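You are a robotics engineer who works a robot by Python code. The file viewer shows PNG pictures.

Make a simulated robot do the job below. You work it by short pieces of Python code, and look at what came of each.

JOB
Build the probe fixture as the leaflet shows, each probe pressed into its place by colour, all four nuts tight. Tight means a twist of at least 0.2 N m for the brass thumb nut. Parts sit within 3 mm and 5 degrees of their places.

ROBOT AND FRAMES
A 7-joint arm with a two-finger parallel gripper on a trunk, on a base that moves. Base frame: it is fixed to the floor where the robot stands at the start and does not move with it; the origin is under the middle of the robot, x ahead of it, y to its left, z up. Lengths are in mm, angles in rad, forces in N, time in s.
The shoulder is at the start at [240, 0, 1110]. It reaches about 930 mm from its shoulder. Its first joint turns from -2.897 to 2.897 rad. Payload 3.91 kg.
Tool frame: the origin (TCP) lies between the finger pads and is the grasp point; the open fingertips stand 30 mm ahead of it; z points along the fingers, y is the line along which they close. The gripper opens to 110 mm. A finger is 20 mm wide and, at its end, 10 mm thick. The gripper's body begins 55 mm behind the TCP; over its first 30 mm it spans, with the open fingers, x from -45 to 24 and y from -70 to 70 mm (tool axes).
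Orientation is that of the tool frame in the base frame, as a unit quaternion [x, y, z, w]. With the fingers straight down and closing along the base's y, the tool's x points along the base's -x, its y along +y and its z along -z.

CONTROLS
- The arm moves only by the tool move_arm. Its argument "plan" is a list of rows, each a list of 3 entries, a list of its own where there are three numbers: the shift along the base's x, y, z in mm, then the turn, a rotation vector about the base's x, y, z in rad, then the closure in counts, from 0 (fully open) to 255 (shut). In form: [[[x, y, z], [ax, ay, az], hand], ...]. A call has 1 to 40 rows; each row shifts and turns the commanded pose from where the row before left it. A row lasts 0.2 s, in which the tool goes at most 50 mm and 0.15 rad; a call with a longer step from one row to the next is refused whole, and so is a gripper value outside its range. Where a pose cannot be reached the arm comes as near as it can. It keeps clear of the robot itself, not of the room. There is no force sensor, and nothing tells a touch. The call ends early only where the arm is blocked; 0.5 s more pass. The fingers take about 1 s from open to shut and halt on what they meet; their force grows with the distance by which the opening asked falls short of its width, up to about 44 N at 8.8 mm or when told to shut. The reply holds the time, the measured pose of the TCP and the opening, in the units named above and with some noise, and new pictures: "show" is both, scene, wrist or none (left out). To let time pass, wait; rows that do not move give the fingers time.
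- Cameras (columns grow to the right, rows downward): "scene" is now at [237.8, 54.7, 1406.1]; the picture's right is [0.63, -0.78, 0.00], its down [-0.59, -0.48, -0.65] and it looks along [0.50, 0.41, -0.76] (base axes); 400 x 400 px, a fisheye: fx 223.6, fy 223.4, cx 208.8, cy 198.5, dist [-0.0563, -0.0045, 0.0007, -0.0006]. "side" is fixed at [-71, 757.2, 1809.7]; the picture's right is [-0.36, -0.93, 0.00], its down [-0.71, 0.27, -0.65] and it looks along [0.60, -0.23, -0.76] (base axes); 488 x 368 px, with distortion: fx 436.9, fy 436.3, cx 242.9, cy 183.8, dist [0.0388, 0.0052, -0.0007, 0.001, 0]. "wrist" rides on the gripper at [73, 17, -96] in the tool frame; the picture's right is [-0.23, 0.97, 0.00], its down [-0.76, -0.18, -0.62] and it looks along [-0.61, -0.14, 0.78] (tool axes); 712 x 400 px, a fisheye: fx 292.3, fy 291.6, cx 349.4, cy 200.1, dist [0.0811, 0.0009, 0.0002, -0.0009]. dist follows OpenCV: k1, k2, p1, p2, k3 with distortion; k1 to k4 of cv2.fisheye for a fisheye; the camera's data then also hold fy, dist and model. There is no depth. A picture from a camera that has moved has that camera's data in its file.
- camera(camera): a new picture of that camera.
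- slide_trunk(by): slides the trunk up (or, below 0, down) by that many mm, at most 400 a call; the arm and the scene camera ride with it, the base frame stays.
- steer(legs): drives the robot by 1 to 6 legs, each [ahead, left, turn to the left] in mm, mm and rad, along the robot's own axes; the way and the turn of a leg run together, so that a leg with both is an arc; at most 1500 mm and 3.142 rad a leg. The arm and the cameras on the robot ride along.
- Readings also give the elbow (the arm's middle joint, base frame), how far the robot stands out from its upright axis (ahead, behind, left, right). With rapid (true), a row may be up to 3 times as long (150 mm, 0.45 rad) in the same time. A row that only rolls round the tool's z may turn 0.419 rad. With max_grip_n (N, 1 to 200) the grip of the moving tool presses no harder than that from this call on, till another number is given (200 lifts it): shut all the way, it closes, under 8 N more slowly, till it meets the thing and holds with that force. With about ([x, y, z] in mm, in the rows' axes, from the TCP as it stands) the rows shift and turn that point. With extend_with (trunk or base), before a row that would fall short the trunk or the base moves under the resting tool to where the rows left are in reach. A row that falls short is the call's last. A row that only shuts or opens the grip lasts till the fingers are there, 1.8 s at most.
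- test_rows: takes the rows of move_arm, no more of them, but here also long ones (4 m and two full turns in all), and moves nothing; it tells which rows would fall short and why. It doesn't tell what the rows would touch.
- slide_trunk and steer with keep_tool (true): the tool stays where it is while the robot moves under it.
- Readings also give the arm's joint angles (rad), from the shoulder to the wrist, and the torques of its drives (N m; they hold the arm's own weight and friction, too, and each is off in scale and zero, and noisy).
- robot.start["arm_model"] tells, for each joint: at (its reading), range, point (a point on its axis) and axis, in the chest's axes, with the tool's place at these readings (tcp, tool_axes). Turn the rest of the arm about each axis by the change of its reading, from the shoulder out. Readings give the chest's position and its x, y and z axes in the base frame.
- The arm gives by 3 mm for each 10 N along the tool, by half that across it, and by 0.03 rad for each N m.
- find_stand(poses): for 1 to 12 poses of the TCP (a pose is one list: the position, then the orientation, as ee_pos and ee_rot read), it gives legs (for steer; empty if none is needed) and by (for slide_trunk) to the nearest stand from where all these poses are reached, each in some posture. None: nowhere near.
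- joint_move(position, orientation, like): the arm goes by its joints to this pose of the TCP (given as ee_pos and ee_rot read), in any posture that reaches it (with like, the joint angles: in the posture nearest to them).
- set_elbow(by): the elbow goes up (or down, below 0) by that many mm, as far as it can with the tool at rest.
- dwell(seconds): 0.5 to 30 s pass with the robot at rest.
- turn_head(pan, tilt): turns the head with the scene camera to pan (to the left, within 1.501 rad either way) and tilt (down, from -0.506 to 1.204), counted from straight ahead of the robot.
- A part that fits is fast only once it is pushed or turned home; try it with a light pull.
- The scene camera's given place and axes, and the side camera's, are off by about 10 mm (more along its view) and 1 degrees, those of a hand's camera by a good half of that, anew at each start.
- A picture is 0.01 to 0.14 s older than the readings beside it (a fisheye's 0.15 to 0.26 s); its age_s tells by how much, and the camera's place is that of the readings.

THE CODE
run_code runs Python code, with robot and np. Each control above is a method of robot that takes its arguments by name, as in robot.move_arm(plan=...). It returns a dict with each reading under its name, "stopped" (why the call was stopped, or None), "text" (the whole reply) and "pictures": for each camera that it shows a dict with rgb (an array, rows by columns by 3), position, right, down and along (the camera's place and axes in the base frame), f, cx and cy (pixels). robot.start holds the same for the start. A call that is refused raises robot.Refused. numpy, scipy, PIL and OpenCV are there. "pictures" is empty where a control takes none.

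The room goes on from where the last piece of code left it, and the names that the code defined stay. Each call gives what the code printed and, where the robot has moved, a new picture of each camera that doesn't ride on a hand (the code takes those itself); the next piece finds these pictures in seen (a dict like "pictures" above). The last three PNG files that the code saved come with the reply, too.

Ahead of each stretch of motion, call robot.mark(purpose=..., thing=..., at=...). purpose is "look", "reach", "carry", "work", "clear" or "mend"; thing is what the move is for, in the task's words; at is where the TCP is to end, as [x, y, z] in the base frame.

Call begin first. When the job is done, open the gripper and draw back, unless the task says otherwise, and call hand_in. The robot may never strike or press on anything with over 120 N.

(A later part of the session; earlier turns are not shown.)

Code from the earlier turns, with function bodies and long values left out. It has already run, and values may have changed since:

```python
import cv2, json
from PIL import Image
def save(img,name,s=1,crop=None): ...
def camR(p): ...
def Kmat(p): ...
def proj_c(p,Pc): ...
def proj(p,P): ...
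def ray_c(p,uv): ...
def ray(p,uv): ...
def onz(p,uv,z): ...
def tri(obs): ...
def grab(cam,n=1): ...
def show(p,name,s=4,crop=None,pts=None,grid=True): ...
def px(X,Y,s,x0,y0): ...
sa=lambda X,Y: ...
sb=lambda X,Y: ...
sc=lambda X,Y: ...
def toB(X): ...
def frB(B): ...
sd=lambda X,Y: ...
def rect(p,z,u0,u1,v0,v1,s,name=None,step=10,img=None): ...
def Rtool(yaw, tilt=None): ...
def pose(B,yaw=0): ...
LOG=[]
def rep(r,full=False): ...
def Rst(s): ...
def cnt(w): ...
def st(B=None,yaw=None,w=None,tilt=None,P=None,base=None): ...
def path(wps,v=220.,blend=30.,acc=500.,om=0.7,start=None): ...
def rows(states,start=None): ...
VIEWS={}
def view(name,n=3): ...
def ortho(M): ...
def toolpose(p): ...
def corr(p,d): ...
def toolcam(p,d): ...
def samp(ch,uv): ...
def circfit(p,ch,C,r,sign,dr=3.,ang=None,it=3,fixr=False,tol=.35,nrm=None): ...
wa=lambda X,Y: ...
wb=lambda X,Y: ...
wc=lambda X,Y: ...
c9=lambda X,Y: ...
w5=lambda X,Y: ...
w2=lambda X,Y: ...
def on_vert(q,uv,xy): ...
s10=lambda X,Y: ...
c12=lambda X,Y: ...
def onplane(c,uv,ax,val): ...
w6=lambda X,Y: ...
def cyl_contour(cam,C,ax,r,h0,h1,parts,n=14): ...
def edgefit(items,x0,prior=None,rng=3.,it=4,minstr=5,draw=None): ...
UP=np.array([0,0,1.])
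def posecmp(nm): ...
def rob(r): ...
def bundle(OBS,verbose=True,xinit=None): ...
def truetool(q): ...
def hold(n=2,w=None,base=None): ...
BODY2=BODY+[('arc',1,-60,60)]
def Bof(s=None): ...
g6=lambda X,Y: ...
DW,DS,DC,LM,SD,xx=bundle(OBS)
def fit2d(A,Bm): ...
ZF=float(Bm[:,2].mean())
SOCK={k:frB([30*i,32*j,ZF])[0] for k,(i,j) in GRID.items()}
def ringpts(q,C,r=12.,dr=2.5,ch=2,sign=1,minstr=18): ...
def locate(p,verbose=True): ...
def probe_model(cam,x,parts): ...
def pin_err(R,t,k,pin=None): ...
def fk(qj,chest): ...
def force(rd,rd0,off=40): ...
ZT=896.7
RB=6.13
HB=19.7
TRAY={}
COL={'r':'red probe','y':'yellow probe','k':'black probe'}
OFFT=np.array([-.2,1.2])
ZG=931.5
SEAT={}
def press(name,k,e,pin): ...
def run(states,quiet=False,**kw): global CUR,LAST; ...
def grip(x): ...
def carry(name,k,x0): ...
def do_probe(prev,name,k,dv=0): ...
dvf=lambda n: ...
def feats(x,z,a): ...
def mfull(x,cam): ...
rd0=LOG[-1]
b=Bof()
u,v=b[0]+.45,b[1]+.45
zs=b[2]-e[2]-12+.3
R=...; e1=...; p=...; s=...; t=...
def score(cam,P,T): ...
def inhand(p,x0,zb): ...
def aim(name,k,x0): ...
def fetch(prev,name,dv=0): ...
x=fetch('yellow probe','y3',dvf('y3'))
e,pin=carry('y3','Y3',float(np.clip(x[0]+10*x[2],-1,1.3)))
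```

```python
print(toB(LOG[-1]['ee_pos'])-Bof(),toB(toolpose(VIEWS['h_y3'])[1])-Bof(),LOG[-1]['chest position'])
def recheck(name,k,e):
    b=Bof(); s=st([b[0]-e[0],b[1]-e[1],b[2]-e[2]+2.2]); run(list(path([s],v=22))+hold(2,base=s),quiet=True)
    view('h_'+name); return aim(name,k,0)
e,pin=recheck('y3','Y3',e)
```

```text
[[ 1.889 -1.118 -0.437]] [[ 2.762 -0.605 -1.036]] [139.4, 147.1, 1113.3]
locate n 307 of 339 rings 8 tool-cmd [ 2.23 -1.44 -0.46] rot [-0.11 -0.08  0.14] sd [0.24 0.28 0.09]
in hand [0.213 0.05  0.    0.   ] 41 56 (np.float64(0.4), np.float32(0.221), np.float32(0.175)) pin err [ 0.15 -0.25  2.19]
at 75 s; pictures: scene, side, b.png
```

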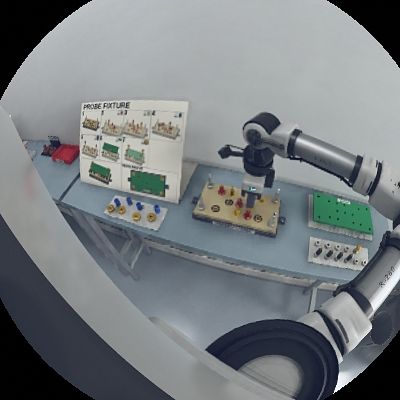

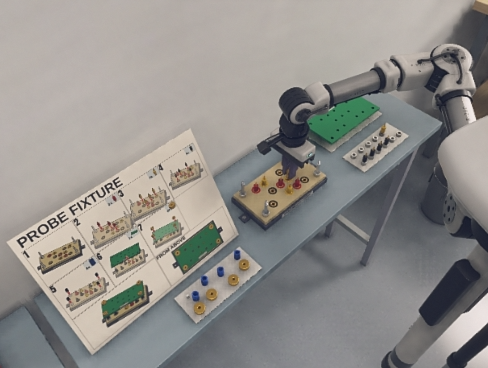

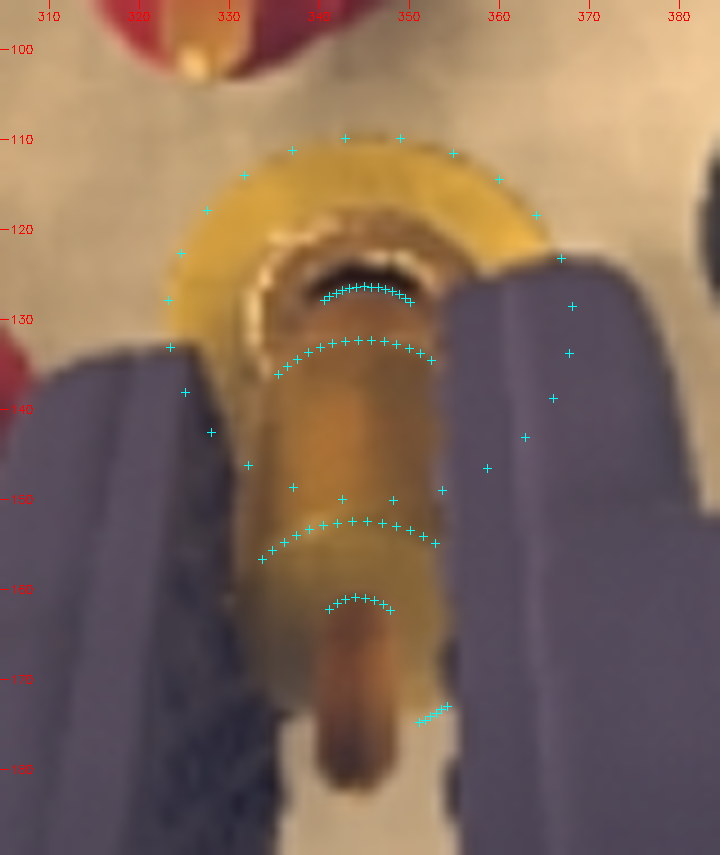

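```python
press('y3','Y3',e,pin)
x=fetch('yellow probe','y4',dvf('y4')-.5); e,pin=carry('y4','Y2',float(np.clip(x[0]+10*x[2],-1,1.3))-.6)
```

```text
locate n 293 of 305 rings 8 tool-cmd [ 2.03 -1.63  7.91] rot [-0.27 -0.49  0.08] sd [0.21 0.24 0.08]
pressed: F [ 6.45 -0.03 21.49 -0.08] pin err [  0.03   0.07 -11.59] z 944.05
locate n 286 of 293 rings 7 tool-cmd [ 1.95 -1.4  -2.82] rot [-0.5  -0.14  0.03] sd [0.21 0.24 0.08]
pulled: F [ 5.54 -1.15 -2.86 -0.01] rise 0.08 w 11.3 t 78.0
between the pads [ 2.687  0.31  -0.056 -0.045] 67 84 0.23
t 83.0 stopped None pos [682.3, 16.7, 931.6] B [383.7 -55.3 931.6] yaw -89.84 zdir [ 0.002  0.003 -1.   ] w 11.6
   q [1.269, 1.642, -1.543, 1.957, -1.492, 1.566, -1.262] tau [0.02, 15.82, 9.43, -1.12, 0.08, 0.04, -0.03] elbow [378.7, -186.3, 1136.7] chest [140.4, 147.9, 1109.1]
locate n 330 of 348 rings 7 tool-cmd [-0.69 -2.3  -0.71] rot [ 0.2  -0.29  0.12] sd [0.28 0.24 0.16]
in hand [ 1.427  0.05  -0.02   0.   ] 36 56 (np.float64(1.1), np.float32(0.2), np.float32(0.183)) pin err [-2.23 -0.68  4.3 ]
at 86 s; pictures: scene, side, c.png, a.png, b.png
```

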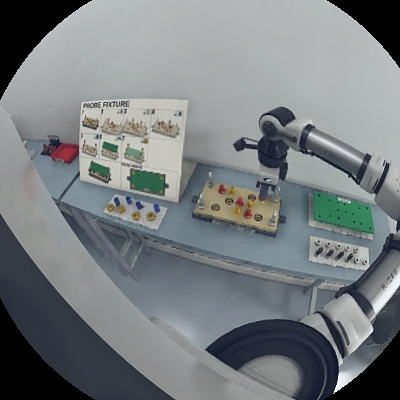

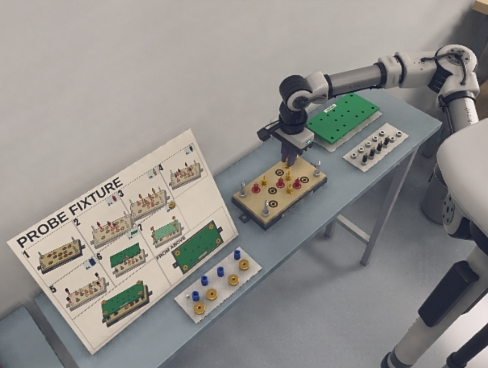

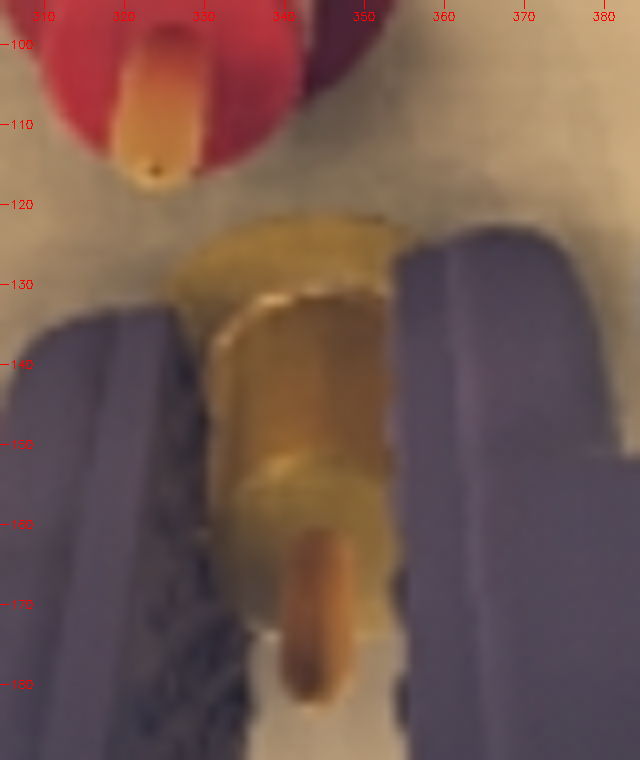

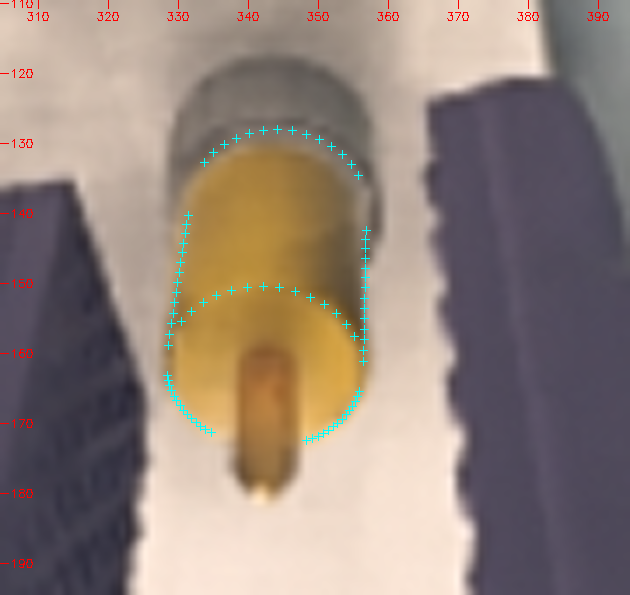

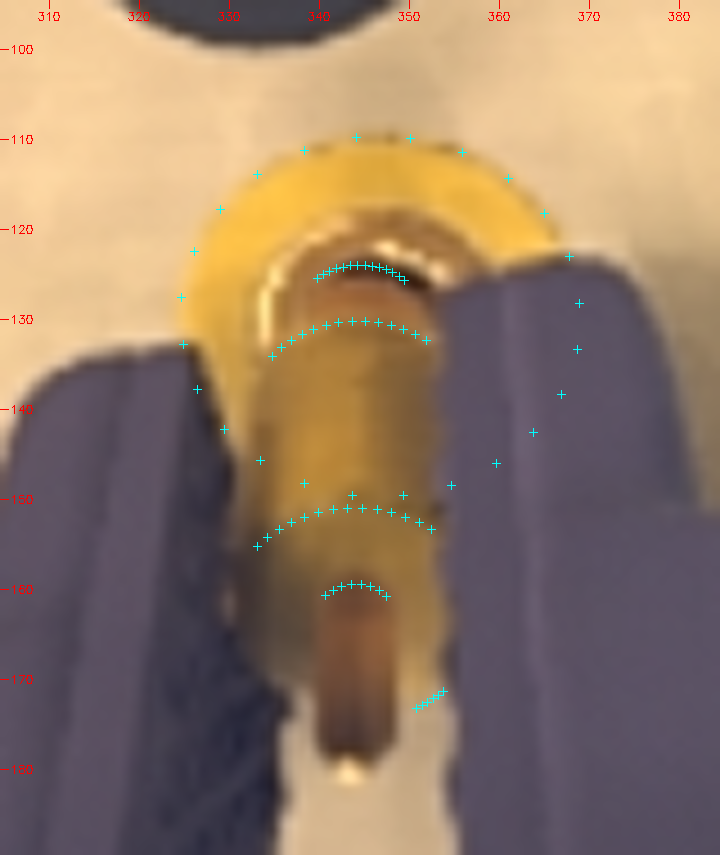

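```python
ZB={'y4':931.6-897.35}
def inhand(p,x0,zb):
    tq=toolcam(p,DW)
    def m(x):
        C=np.r_[x[0],0.05,zb]; ax=-UP
        o=[cyl_contour(tq,C,ax,RB,0,HB,[('arc',0,-35,50),('arc',1,-35,50)]),cyl_contour(tq,C,ax,3.9,-11.3,0,[('arc',0,-40,40)],n=14),cyl_contour(tq,C,ax,1.9,HB,HB+12,[('arc',0,-50,50)],n=8),cyl_contour(tq,C,ax,RB,0,HB,[('arc',1,210,226)],n=6)]
        return [np.vstack([a[i] for a in o]) for i in range(3)]
    xs=np.arange(-3.5,4.5,.1); sc_=np.array([score(tq,*m([x])[:2]) for x in xs]); xb=xs[sc_.argmax()]
    second=sc_[np.abs(xs-xb)>1].max()
    x,inf=edgefit([(tq,m)],[xb],prior=[.15],rng=1.8,minstr=3); inf['peak']='%.1f %.3f %.3f'%(xb,sc_.max(),second)
    return np.array([x[0],0.05,0,0]),inf,tq
def aim(name,k,x0=0):
    p=VIEWS['h_'+name]; q,R,t=locate(p); zb=ZB[name]
    x,inf,tq=inhand(p,x0,zb); pin=np.array([x[0],x[1],zb+12])
    e=pin_err(R,t,k,pin); print('in hand',x[0].round(2),'zb',round(zb,2),inf['n'],inf['of'],inf['peak'],'pin err',e.round(2))
    an=np.radians(np.arange(0,360,15)); ring=proj(q,SOCK[k]+12*np.c_[np.cos(an),np.sin(an),0*an])
    show(tq,'b.png',9,(305,95,385,190),np.vstack([inf['uv'][0],ring]))
    return e,pin
def fetch(prev,name,dv=0):
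    b=Bof(); T=TRAY[name]
    robot.mark(purpose='clear',thing=prev,at=list(frB([b[0],b[1],1005])[0]))
    run([st(w=19.5)],quiet=True)
    g=st([T[0]+OFFT[0],T[1]+OFFT[1]+dv,ZG],yaw=-90,w=22,tilt=[0,0])
    robot.mark(purpose='reach',thing=COL[name[0]],at=list(g[:3]))
    gb=Bof(g)
    P=path([(st([b[0],b[1],1006]),180,32),(st([gb[0],gb[1],1000],base=g),230,38),(st([gb[0],gb[1],952],base=g),170,5),(g,70)])
    run(list(P)+hold(2,base=g),quiet=True); z0=LOG[-1]['ee_pos'][2]
    p=view('ga_'+name); tq=toolcam(p,DW)
    zb=z0-897.35
    x,inf=edgefit([(tq,lambda x:cyl_contour(tq,np.r_[x[:2],zb],-UP,RB,0,HB,BODY2))],[0.5,0],prior=[2,2],rng=4,it=5,minstr=3)
    print('between the pads',x,inf['n'],inf['of'],inf['med']); show(tq,'a.png',7,(305,110,395,195),inf['uv'][0])
    if abs(x[0])>3.5 or abs(x[1])>2.5 or inf['n']<40: raise RuntimeError('check the picture')
    grip(x); ZB[name]=(z0+LOG[-1]['ee_pos'][2])/2-897.35
    return x
e,pin=aim('y4','Y2')
if abs(pin[0]-.7)<.45:
    press('y4','Y2',e,pin)
    x=fetch('yellow probe','k1',0.3); e,pin=carry('k1','K3',float(np.clip(x[0],-1,1.5)))
```

```text
locate n 330 of 348 rings 7 tool-cmd [-0.69 -2.3  -0.71] rot [ 0.2  -0.29  0.12] sd [0.28 0.24 0.16]
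in hand 0.75 zb 34.25 44 56 0.8 0.205 0.179 pin err [-1.31 -0.67  3.55]
locate n 324 of 337 rings 7 tool-cmd [-0.79 -2.38  8.61] rot [ 0.58 -0.64  0.17] sd [0.24 0.2  0.14]
pressed: F [-0.96  0.66 25.24 -0.  ] pin err [ -0.28   0.3  -10.88] z 945.49
locate n 326 of 336 rings 7 tool-cmd [-0.57 -2.18 -2.88] rot [ 0.37 -0.13  0.16] sd [0.24 0.2  0.14]
pulled: F [-2.56 -0.67 -2.16 -0.  ] rise 0.02 w 11.6 t 88.7
between the pads [1.145 1.022] 62 84 0.4
t 93.1 stopped None pos [596.7, 130.3, 930.0] B [246.6 -93.  930. ] yaw -89.84 zdir [ 0.     0.007 -1.   ] w 11.4
   q [1.206, 1.682, -1.546, 2.302, -1.47, 1.51, -0.859] tau [0.15, 13.48, 8.28, -1.28, 0.1, 0.04, -0.03] elbow [399.2, -171.5, 1152.6] chest [139.6, 148.8, 1110.9]
locate n 191 of 224 rings 8 tool-cmd [-0.6  -1.99 -0.89] rot [ 0.22 -0.16  0.2 ] sd [0.3  0.25 0.16]
in hand 1.02 zb 32.95 43 56 1.2 0.279 0.211 pin err [-1.09 -0.46  4.66]
at 96 s; pictures: scene, side, c.png, a.png, b.png
```

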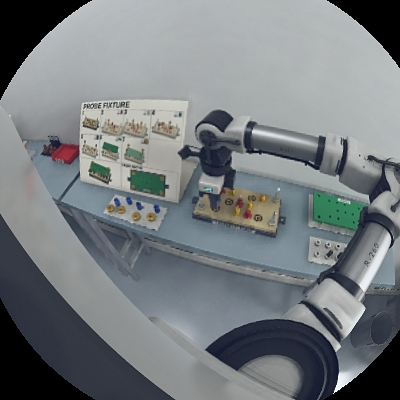

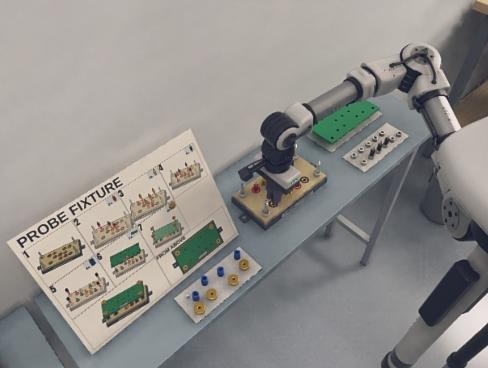

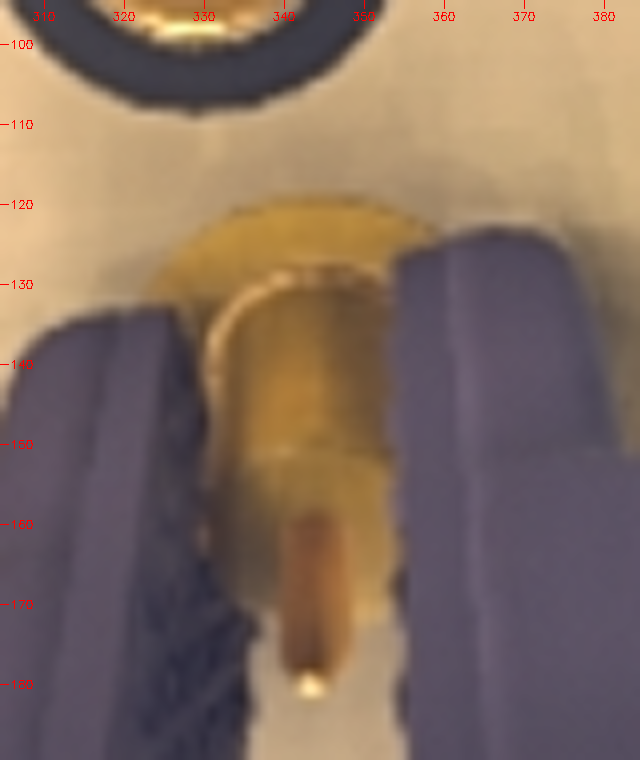

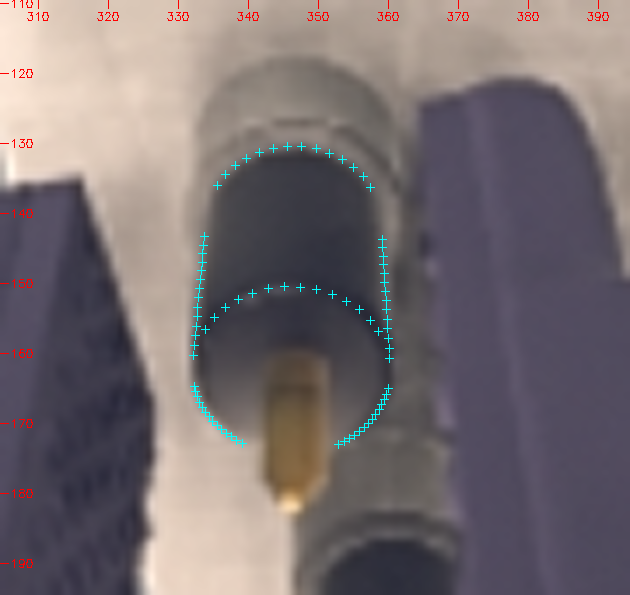

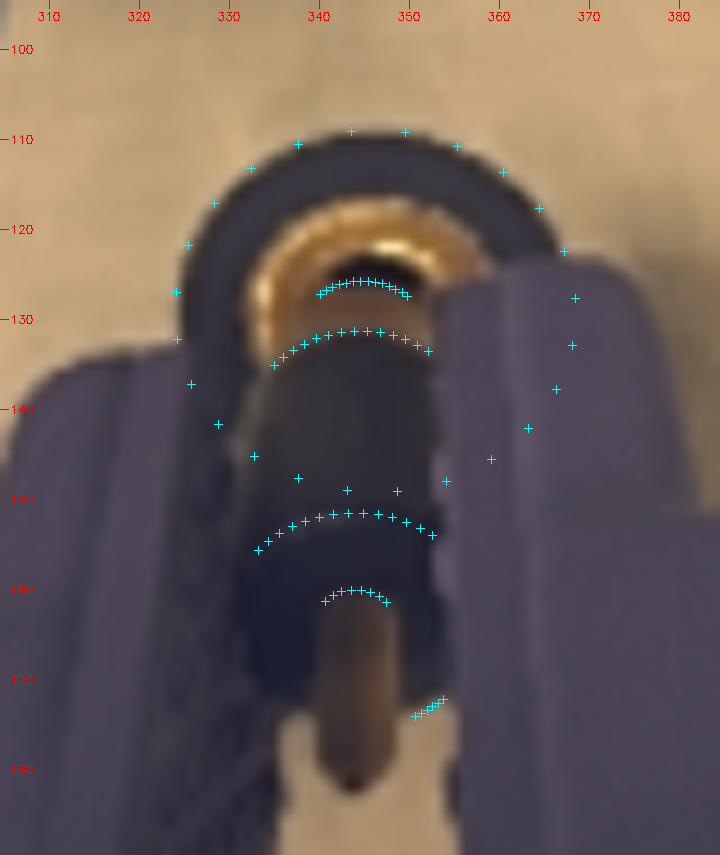

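```python
press('k1','K3',e,pin)
OFFF=np.array([-.2,1.6])
x=fetch('black probe','k2',0.8); e,pin=carry('k2','K2',float(np.clip(x[0],-1,1.5)))
```

```text
locate n 166 of 182 rings 6 tool-cmd [-0.82 -2.03  7.88] rot [ 0.42 -0.35  0.17] sd [0.3  0.3  0.14]
pressed: F [-1.14 -0.4  21.19 -0.03] pin err [ -0.32   0.15 -11.61] z 943.47
locate n 164 of 179 rings 6 tool-cmd [-0.65 -1.88 -2.8 ] rot [ 0.26 -0.04  0.2 ] sd [0.3  0.29 0.14]
pulled: F [-2.63 -0.96 -0.48 -0.03] rise 0.1 w 11.4 t 99.0
between the pads [-0.013  0.98 ] 63 84 0.4
t 104.6 stopped None pos [609.6, 100.0, 929.9] B [279.5 -92.2 929.9] yaw -90.26 zdir [-0.001  0.003 -1.   ] w 11.2
   q [1.258, 1.632, -1.524, 2.253, -1.491, 1.567, -0.949] tau [-0.09, 13.9, 8.45, -0.99, 0.03, 0.03, 0.02] elbow [383.4, -184.4, 1131.5] chest [139.7, 147.3, 1108.1]
locate n 238 of 261 rings 8 tool-cmd [-0.6  -3.6  -1.64] rot [ 0.29 -0.16 -0.18] sd [0.21 0.19 0.07]
in hand -0.99 zb 31.9 41 56 -0.7 0.280 0.229 pin err [ 0.02 -1.76  4.96]
at 108 s; pictures: scene, side, c.png, a.png, b.png
```

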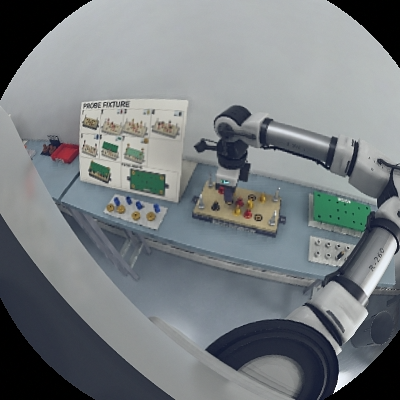

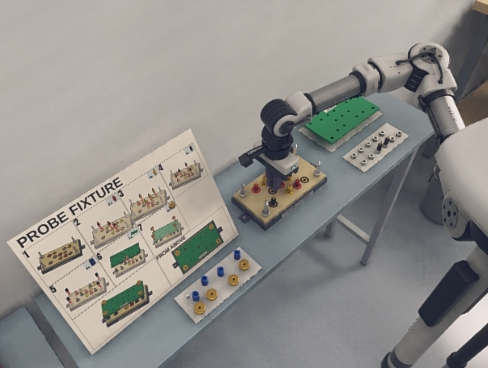

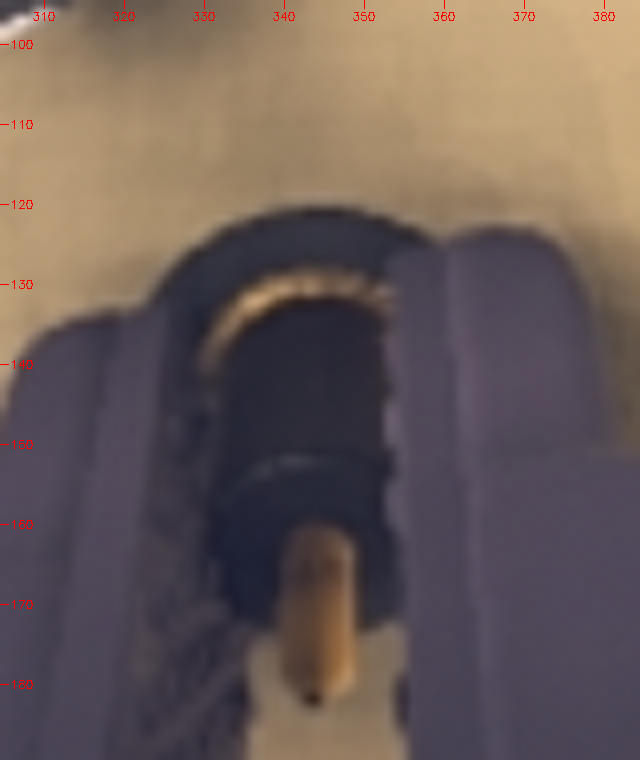

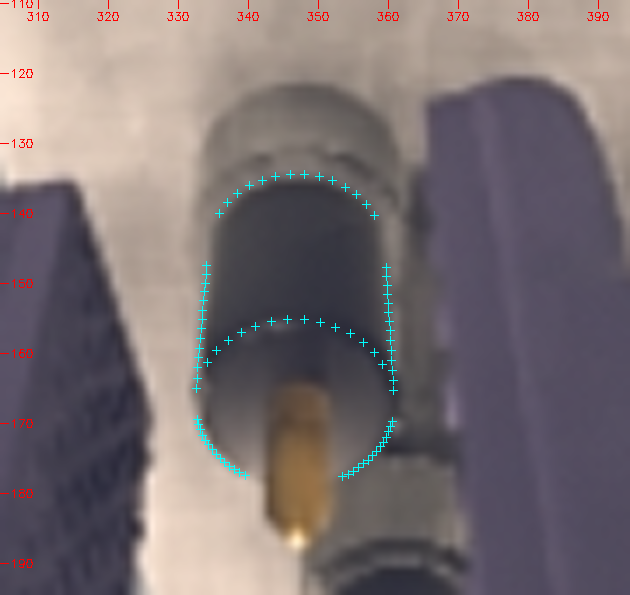

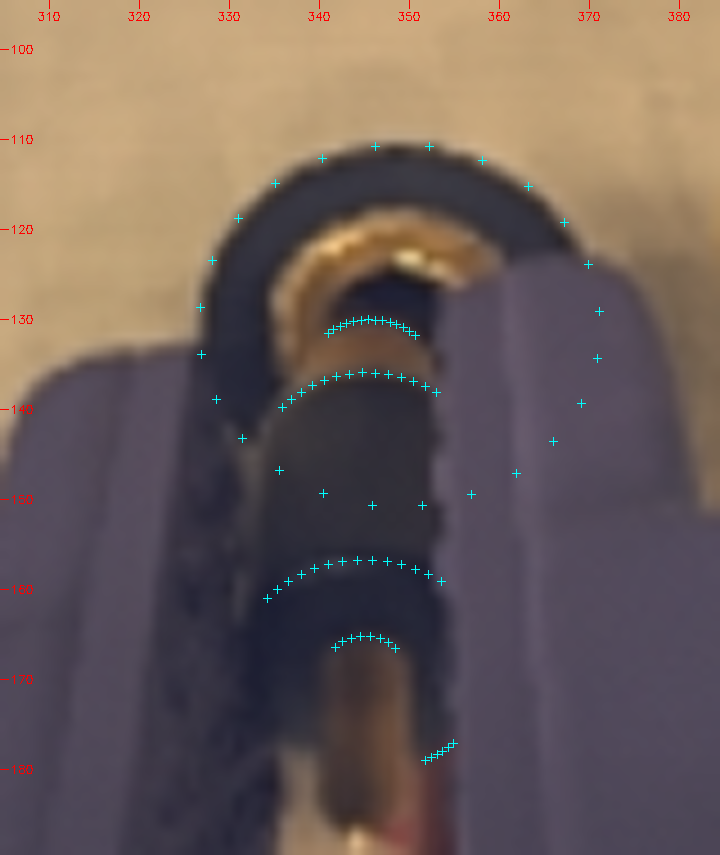

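```python
def press(name,k,e,pin):
    b=Bof(); rd0=LOG[-1]; zs=b[2]-e[2]-12   # commanded height at which the body meets the plate
    off=ZF+pin[2]-12-zs
    robot.mark(purpose='work',thing=COL[name[0]],at=list(frB([b[0]-e[0],b[1]-e[1],zs])[0]))
    u,v=b[0]-e[0],b[1]-e[1]
    s=st([u,v,zs-7.5])
    P=path([(st([u,v,b[2]-e[2]+2.0]),22,1.5),(st([u,v,zs+2]),25,1),(s,18)])
    run(list(P)+hold(1,base=s),quiet=True); F=force(LOG[-1],rd0)
    p=view('p_'+name); q,R,t=locate(p); e1=pin_err(R,t,k,pin); print('pressed: F',F,'pin err',e1.round(2),'z',t[2].round(2))
    if e1[2]>-10.3 or e1[2]<-13.7: show(p,'c.png',8,(305,95,385,190)); raise RuntimeError('depth')
    s=st([u+e1[0]*.7,v+e1[1]*.7,t[2]-off+3.0]); z1=t[2]
    run(list(path([s],v=30))+hold(2,base=s),quiet=True); F=force(LOG[-1],rd0)
    p=view('u_'+name); q,R,t=locate(p); print('pulled: F',F,'rise',(t[2]-z1).round(2),'w',LOG[-1]['gripper_width'],'t',LOG[-1]['clock'])
    SEAT[k]=(t[2]-z1,F[2]); show(p,'c.png',8,(305,95,385,190))
    if t[2]-z1>.8: raise RuntimeError('not fast')
press('k2','K2',e,pin)
ZG=932.0; OFFF=np.array([-.1,1.9])
x=fetch('black probe','k3',1.3); e,pin=carry('k3','K1',float(np.clip(x[0],-1,1.5)))
```

```text
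locate n 180 of 188 rings 6 tool-cmd [-0.71 -3.35  6.01] rot [ 0.3   0.03 -0.09] sd [0.25 0.23 0.08]
pressed: F [ 0.23 -2.95 15.99 -0.07] pin err [ -0.17   0.12 -11.85] z 942.19
locate n 182 of 189 rings 6 tool-cmd [-0.56 -3.24 -4.06] rot [ 0.23  0.33 -0.11] sd [0.25 0.22 0.08]
pulled: F [-1.5  -2.6  -5.8  -0.01] rise 0.58 w 11.2 t 110.3
between the pads [0.587 0.25 ] 52 84 0.51
t 115.4 stopped None pos [622.6, 68.0, 929.4] B [314.  -91.9 929.4] yaw -90.00 zdir [-0.002  0.004 -1.   ] w 11.5
   q [1.307, 1.648, -1.531, 2.196, -1.482, 1.557, -1.058] tau [0.12, 14.25, 8.76, -1.3, 0.09, 0.02, 0.0] elbow [367.2, -187.5, 1135.1] chest [139.7, 148.2, 1109.5]
locate n 361 of 388 rings 10 tool-cmd [ 1.06 -3.01 -0.75] rot [0.38 0.02 0.  ] sd [0.26 0.19 0.12]
in hand 0.52 zb 32.2 41 56 0.8 0.272 0.235 pin err [ 0.75 -0.96  5.55]
at 119 s; pictures: scene, side, c.png, a.png, b.png
```

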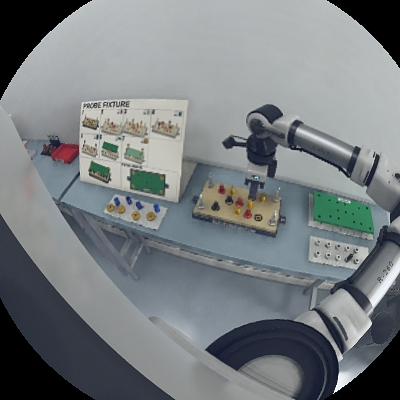

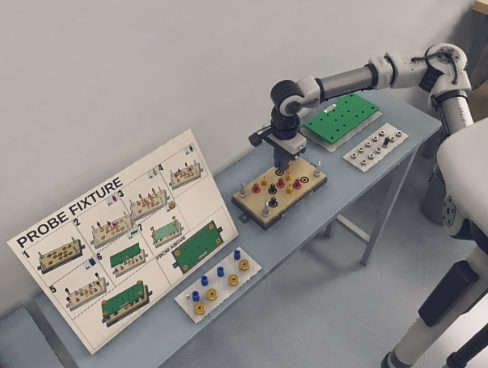

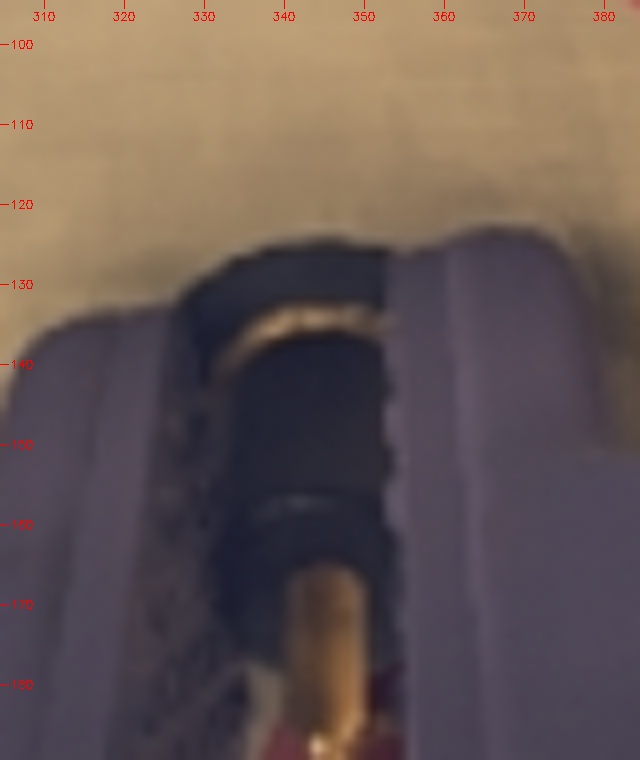

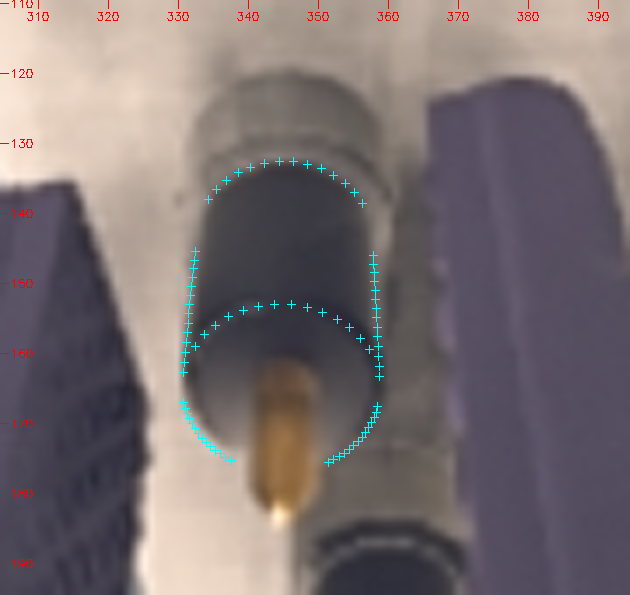

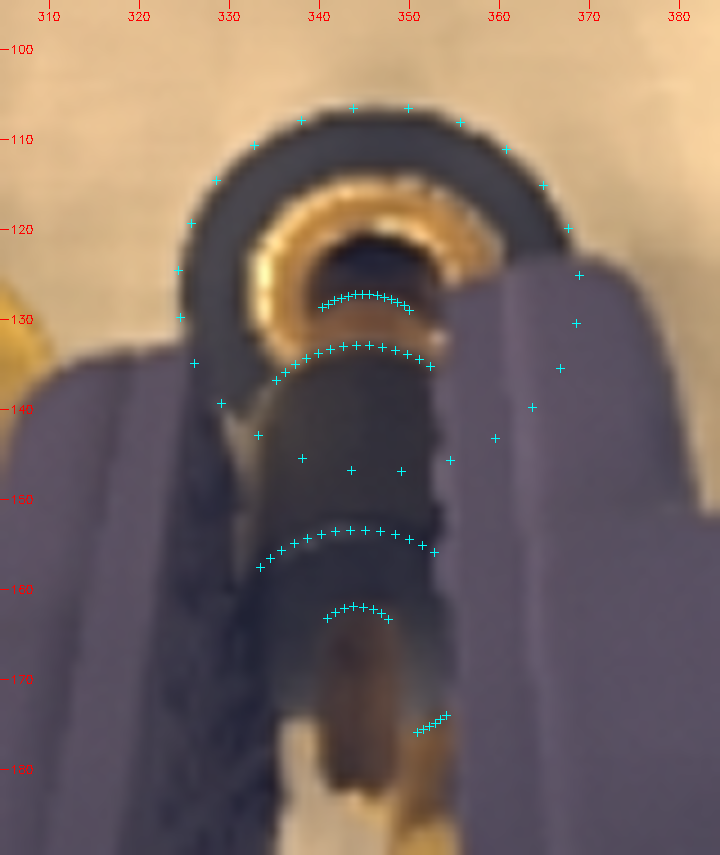

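```python
ims=[]
for nm in('p_k2','u_k2','p_k1','u_k1'):
    p=VIEWS[nm]; im=p['rgb'].astype(float); im=np.clip(im*1.5,0,255).astype(np.uint8)
    ims.append(cv2.resize(im[115:192,322:368],None,fx=8,fy=8,interpolation=cv2.INTER_CUBIC))
    prof=p['rgb'][118:142,343:348,0].astype(float).mean(1); print(nm,prof.round(0), p['rd']['ee_pos'])
Image.fromarray(np.hstack(ims)).save('a.png')
show(VIEWS['h_k3'],'b.png',3,(150,0,520,260))
```

```text
p_k2 [151. 150. 148. 144. 143. 144. 132.  96.  50.  46.  47.  47.  47.  46.  51.  86. 118. 105.  57.  32.  31.  32.  32.  33.] [580.8, 423.0, 941.6]
u_k2 [152. 151. 150. 149. 149. 147. 111.  69.  46.  44.  43.  43.  44.  46.  53.  89. 130. 115.  58.  32.  31.  32.  32.  33.] [582.2, 422.7, 943.4]
p_k1 [158. 157. 123.  58.  51.  54.  54.  53.  52.  53.  75. 104. 126. 117.  55.  40.  41.  41.  40.  40.  41.  42.  42.  43.] [540.9, 437.1, 943.9]
u_k1 [157. 156. 121.  57.  52.  55.  54.  53.  52.  53.  72. 100. 122. 114.  55.  40.  40.  40.  40.  40.  41.  41.  42.  43.] [541.1, 437.2, 944.0]
at 119 s; pictures: a.png, b.png
```

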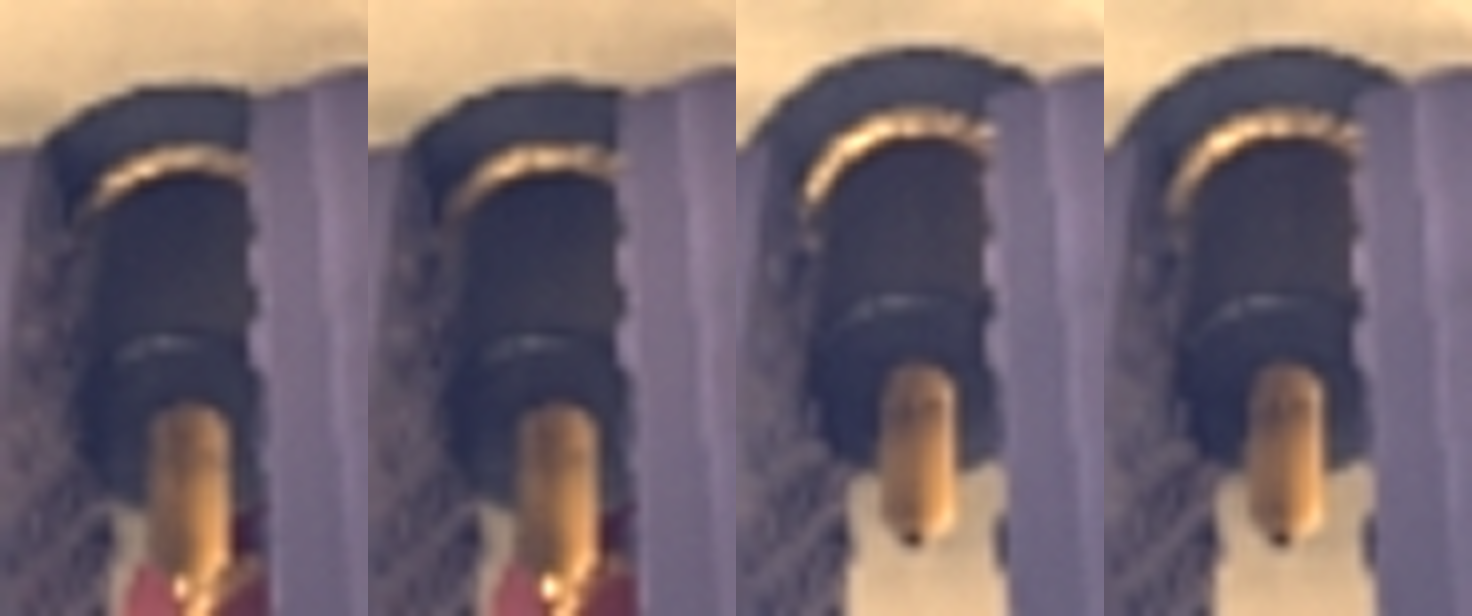

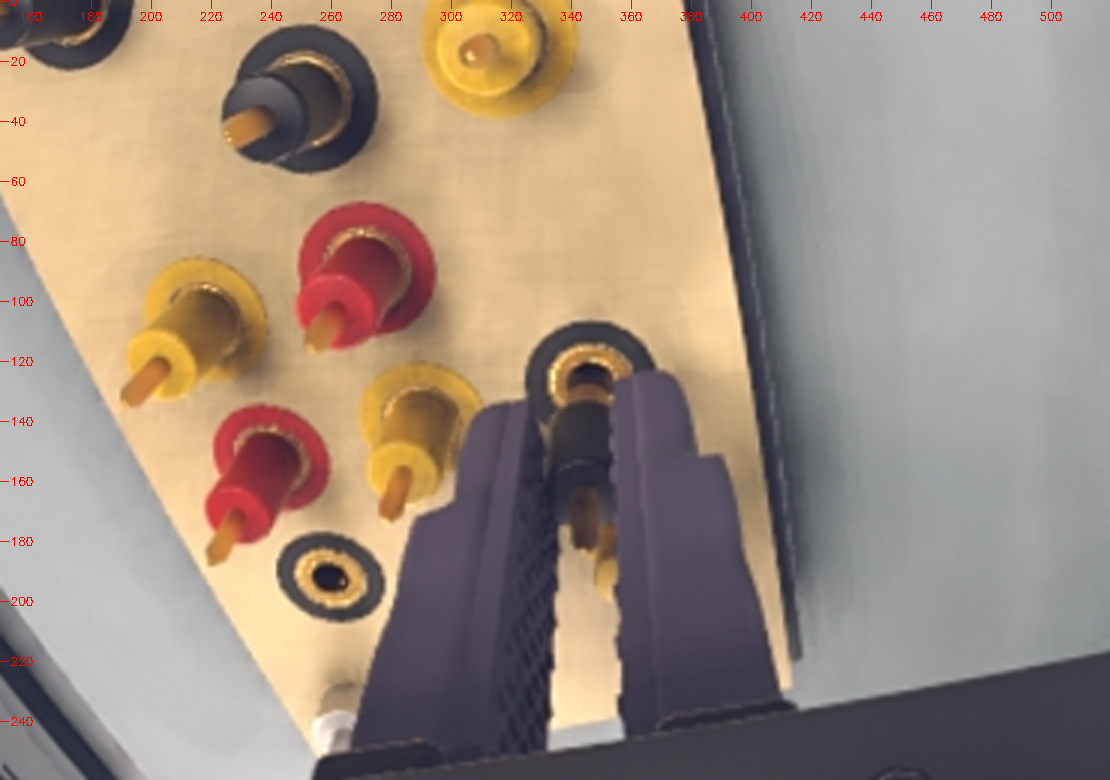

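```python
def heights(q,keys,name=None,crop=None,s=4):
    pts=[]
    for k in keys:
        C=SOCK[k]; uv=proj(q,C+[0,0,20])[0]
        if not(10<uv[0]<700 and 8<uv[1]<390): continue
        fun=lambda x:cyl_contour(q,C+[x[1],x[2],x[0]],UP,RB,0,HB,[('arc',1,95,150),('arc',1,210,265),('arc',1,-80,80),('arc',0,-70,70),('side',1,.2,.9),('side',-1,.2,.9)])
        x,inf=edgefit([(q,fun)],[0,0,0],prior=[3,.1,.1],rng=2.5,minstr=3); pts.append(inf['uv'][0][::2])
        d=(C-q['position']); print(k,'dz %.2f'%x[0],x[1:].round(2),inf['n'],inf['of'],'view angle %.0f'%np.degrees(np.arctan2(np.hypot(*d[:2]),-d[2])))
    if name: show(q,name,s,crop,np.vstack(pts))
heights(VIEWS['h_k3']['fit'],['K2','R2','Y4','R3','Y3','Y1'],'a.png',(170,0,350,200),5)
```

```text
K2 dz 0.53 [-0.02 -0.03] 64 84 view angle 18
R2 dz 0.49 [ 0.07 -0.03] 61 84 view angle 22
Y4 dz -0.36 [-0.05 -0.03] 68 84 view angle 31
R3 dz 0.26 [-0.05  0.05] 73 84 view angle 35
Y3 dz -0.96 [ 0.05 -0.06] 49 84 view angle 29
Y1 dz 0.64 [ 0.2  -0.19] 69 84 view angle 7
at 119 s; pictures: a.png
```

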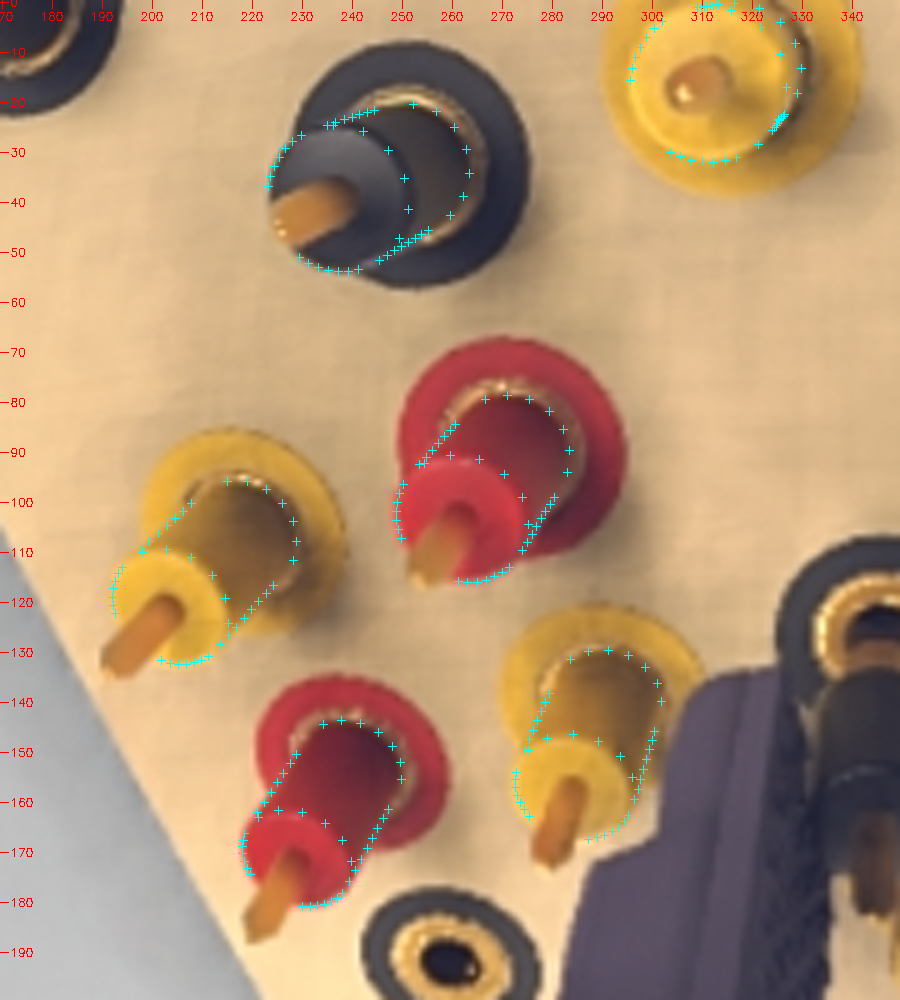

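```python
press('k3','K1',e,pin)
ZG=932.8; OFFF=np.array([-.2,2.4])
x=fetch('black probe','k4',1.6); e,pin=carry('k4','K4',float(np.clip(x[0],-1,1.5)))
```

```text
locate n 349 of 361 rings 9 tool-cmd [-0.2  -2.88  8.96] rot [ 0.32 -0.09  0.06] sd [0.22 0.16 0.11]
pressed: F [ 1.04 -4.22 22.65 -0.04] pin err [-1.18  0.19 -9.78] z 944.55
Traceback (most recent call last):
  File "code49", line 2, in <module>
    press('k3','K1',e,pin)
    ~~~~~^^^^^^^^^^^^^^^^^
  File "code46", line 11, in press
    if e1[2]>-10.3 or e1[2]<-13.7: show(p,'c.png',8,(305,95,385,190)); raise RuntimeError('depth')
                                                                       ^^^^^^^^^^^^^^^^^^^^^^^^^^^
RuntimeError: depth
at 120 s; pictures: scene, side, c.png
```

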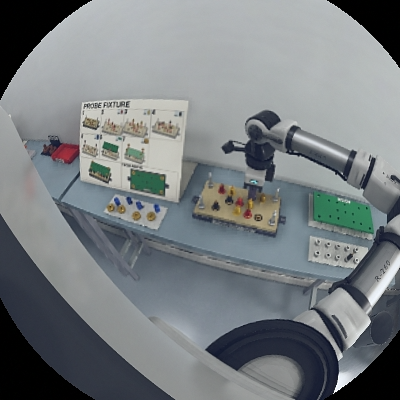

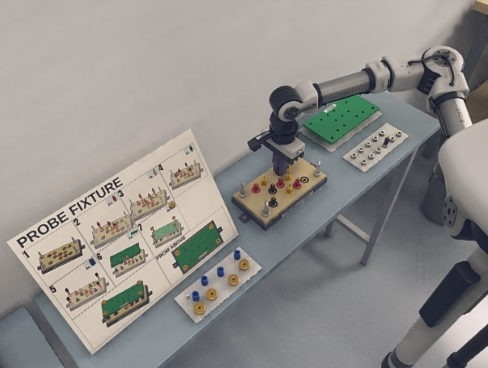

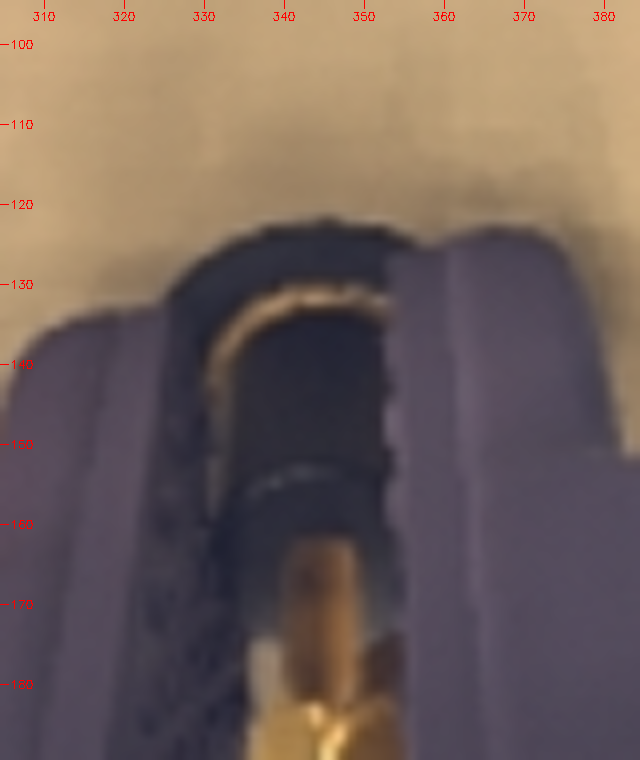

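```python
def pull(name,k,off,du=0,dv=0):
    p=VIEWS['p_'+name]; R,t=truetool(p['fit']); z1=t[2]; b=Bof(); rd0=VIEWS['h_'+name]['rd']
    s=st([b[0]+du,b[1]+dv,z1-off+3.0])
    run(list(path([s],v=30))+hold(2,base=s),quiet=True); F=force(LOG[-1],rd0)
    p=view('u_'+name); q,R,t=locate(p); print('pulled: F',F,'rise',(t[2]-z1).round(2),'w',LOG[-1]['gripper_width'],'t',LOG[-1]['clock'])
    SEAT[k]=(t[2]-z1,F[2]); show(p,'c.png',8,(305,95,385,190))
    if t[2]-z1>.8: raise RuntimeError('not fast')
pull('k3','K1',-.75,du=-.8)
ZG=932.0; OFFF=np.array([-.2,2.4])
x=fetch('black probe','k4',1.6); e,pin=carry('k4','K4',float(np.clip(x[0],-1,1.5)))
```

```text
locate n 348 of 359 rings 9 tool-cmd [ 0.54 -2.66 -3.57] rot [0.14 0.2  0.02] sd [0.22 0.16 0.11]
pulled: F [ 0.41 -2.38 -6.99  0.01] rise 0.18 w 11.5 t 121.4
between the pads [0.177 0.81 ] 67 84 0.2
t 126.5 stopped None pos [634.5, 36.3, 932.6] B [347.9 -92.5 932.6] yaw -90.00 zdir [-0.002  0.001 -1.   ] w 11.4
   q [1.34, 1.655, -1.541, 2.129, -1.484, 1.555, -1.161] tau [0.05, 14.58, 8.99, -1.29, 0.07, 0.04, -0.01] elbow [354.5, -192.8, 1139.9] chest [140.2, 147.0, 1107.6]
locate n 294 of 308 rings 7 tool-cmd [-0.37 -3.39  0.16] rot [ 0.19  0.04 -0.01] sd [0.3  0.33 0.18]
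in hand -0.57 zb 34.9 48 56 -0.4 0.279 0.231 pin err [ 0.02 -0.91  3.76]
at 130 s; pictures: scene, side, c.png, a.png, b.png
```

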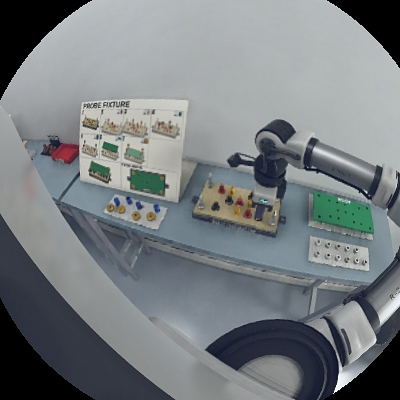

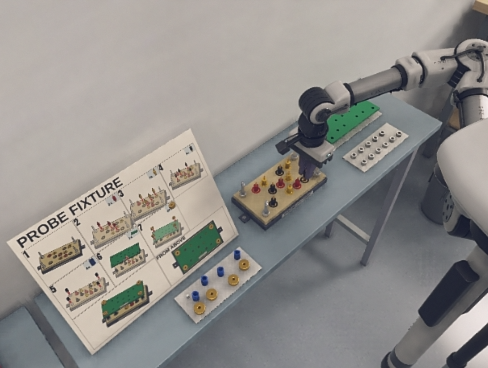

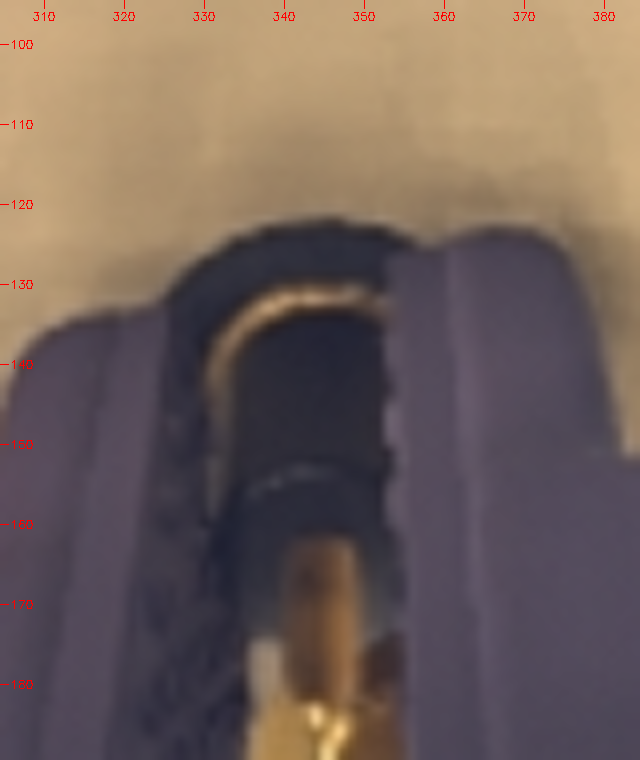

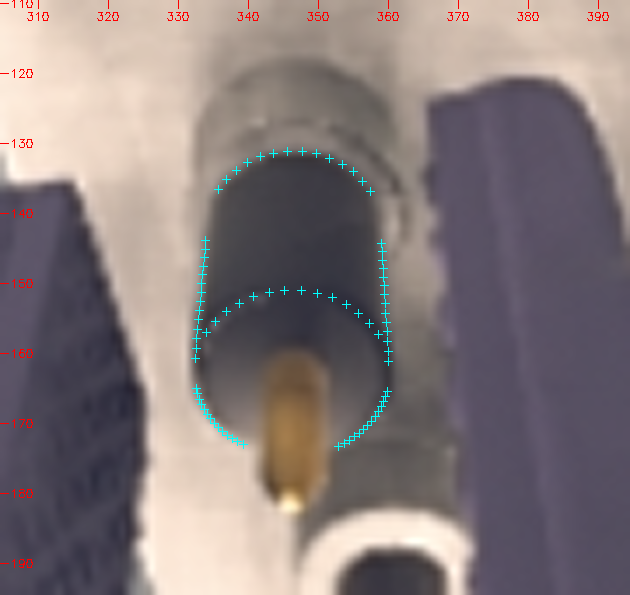

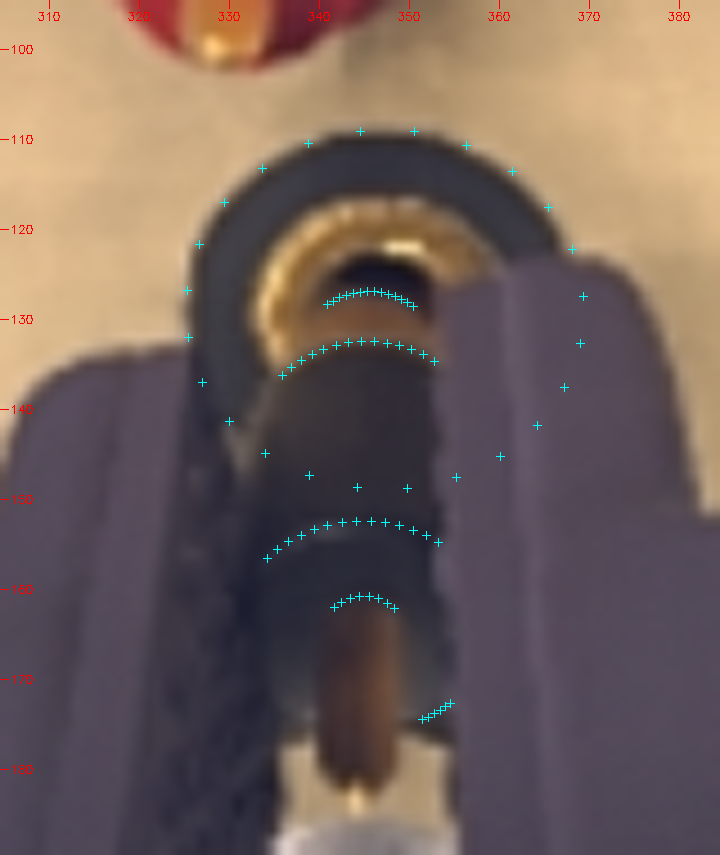

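```python
press('k4','K4',e,pin)
for n in LM:
    if n[0] in 'sn' or n.startswith('leaf') or n.startswith('mat'): print(n,toB(LM[n])[0].round(1),SD[n].round(1))
show(VIEWS['h_r2'],'a.png',5,(125,10,385,170))
show(VIEWS['h_k1'],'b.png',4,(200,0,560,200))
```

```text
locate n 270 of 287 rings 7 tool-cmd [-0.43 -3.28  7.43] rot [-0.12  0.18 -0.06] sd [0.26 0.28 0.15]
pressed: F [ 2.87 -4.85 17.59 -0.04] pin err [  0.13  -0.1  -12.23] z 944.8
locate n 268 of 285 rings 7 tool-cmd [-0.56 -3.02 -2.93] rot [-0.26  0.39 -0.03] sd [0.26 0.28 0.15]
pulled: F [ 1.48 -4.9  -2.32 -0.02] rise -0.09 w 11.4 t 132.2
leafBL [-598.7  -37.3  882.8] [1.9 3.  3.2]
leafBR [-178.1  -27.7  883.7] [2.2 1.5 3.4]
matBLL [-400.7  -53.9  883.4] [2.3 2.  4.1]
matBRL [-200.9  -55.6  886. ] [2.1 1.5 3.3]
matFLL [-399.4 -133.5  882. ] [1.5 1.8 2.8]
matFR [469.3   1.  879.2] [3.8 2.9 4. ]
matFRL [-199.9 -133.2  881.2] [1.9 1.2 3.1]
n1 [-375.6 -115.   896.4] [1.6 1.7 2.7]
n2 [-334.4 -108.3  896.4] [1.6 1.6 2.7]
n3 [-275.1 -116.   899.3] [1.9 1.3 3. ]
n4 [-230.1 -103.5  898.2] [1.9 1.2 2.9]
s1 [-363.5  -88.1  907.5] [2.2 1.8 3.8]
s2 [-325.1  -72.5  908.5] [2.1 1.7 3.6]
s3 [-283.3  -79.9  908.9] [2.1 1.6 3.4]
s4 [-225.4  -73.6  908.4] [2.  1.5 3.3]
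sBLtop [-98.2  42.5 964.8] [1.1 1.  2. ]
sBRtop [ 98.7  41.9 964.4] [2.  1.2 2.4]
sFLtop [-98.1 -42.  965.2] [1.6 1.2 2.3]
sFRtop [ 99.  -42.2 963.9] [1.  1.2 1.7]
at 132 s; pictures: scene, side, c.png, a.png, b.png
```

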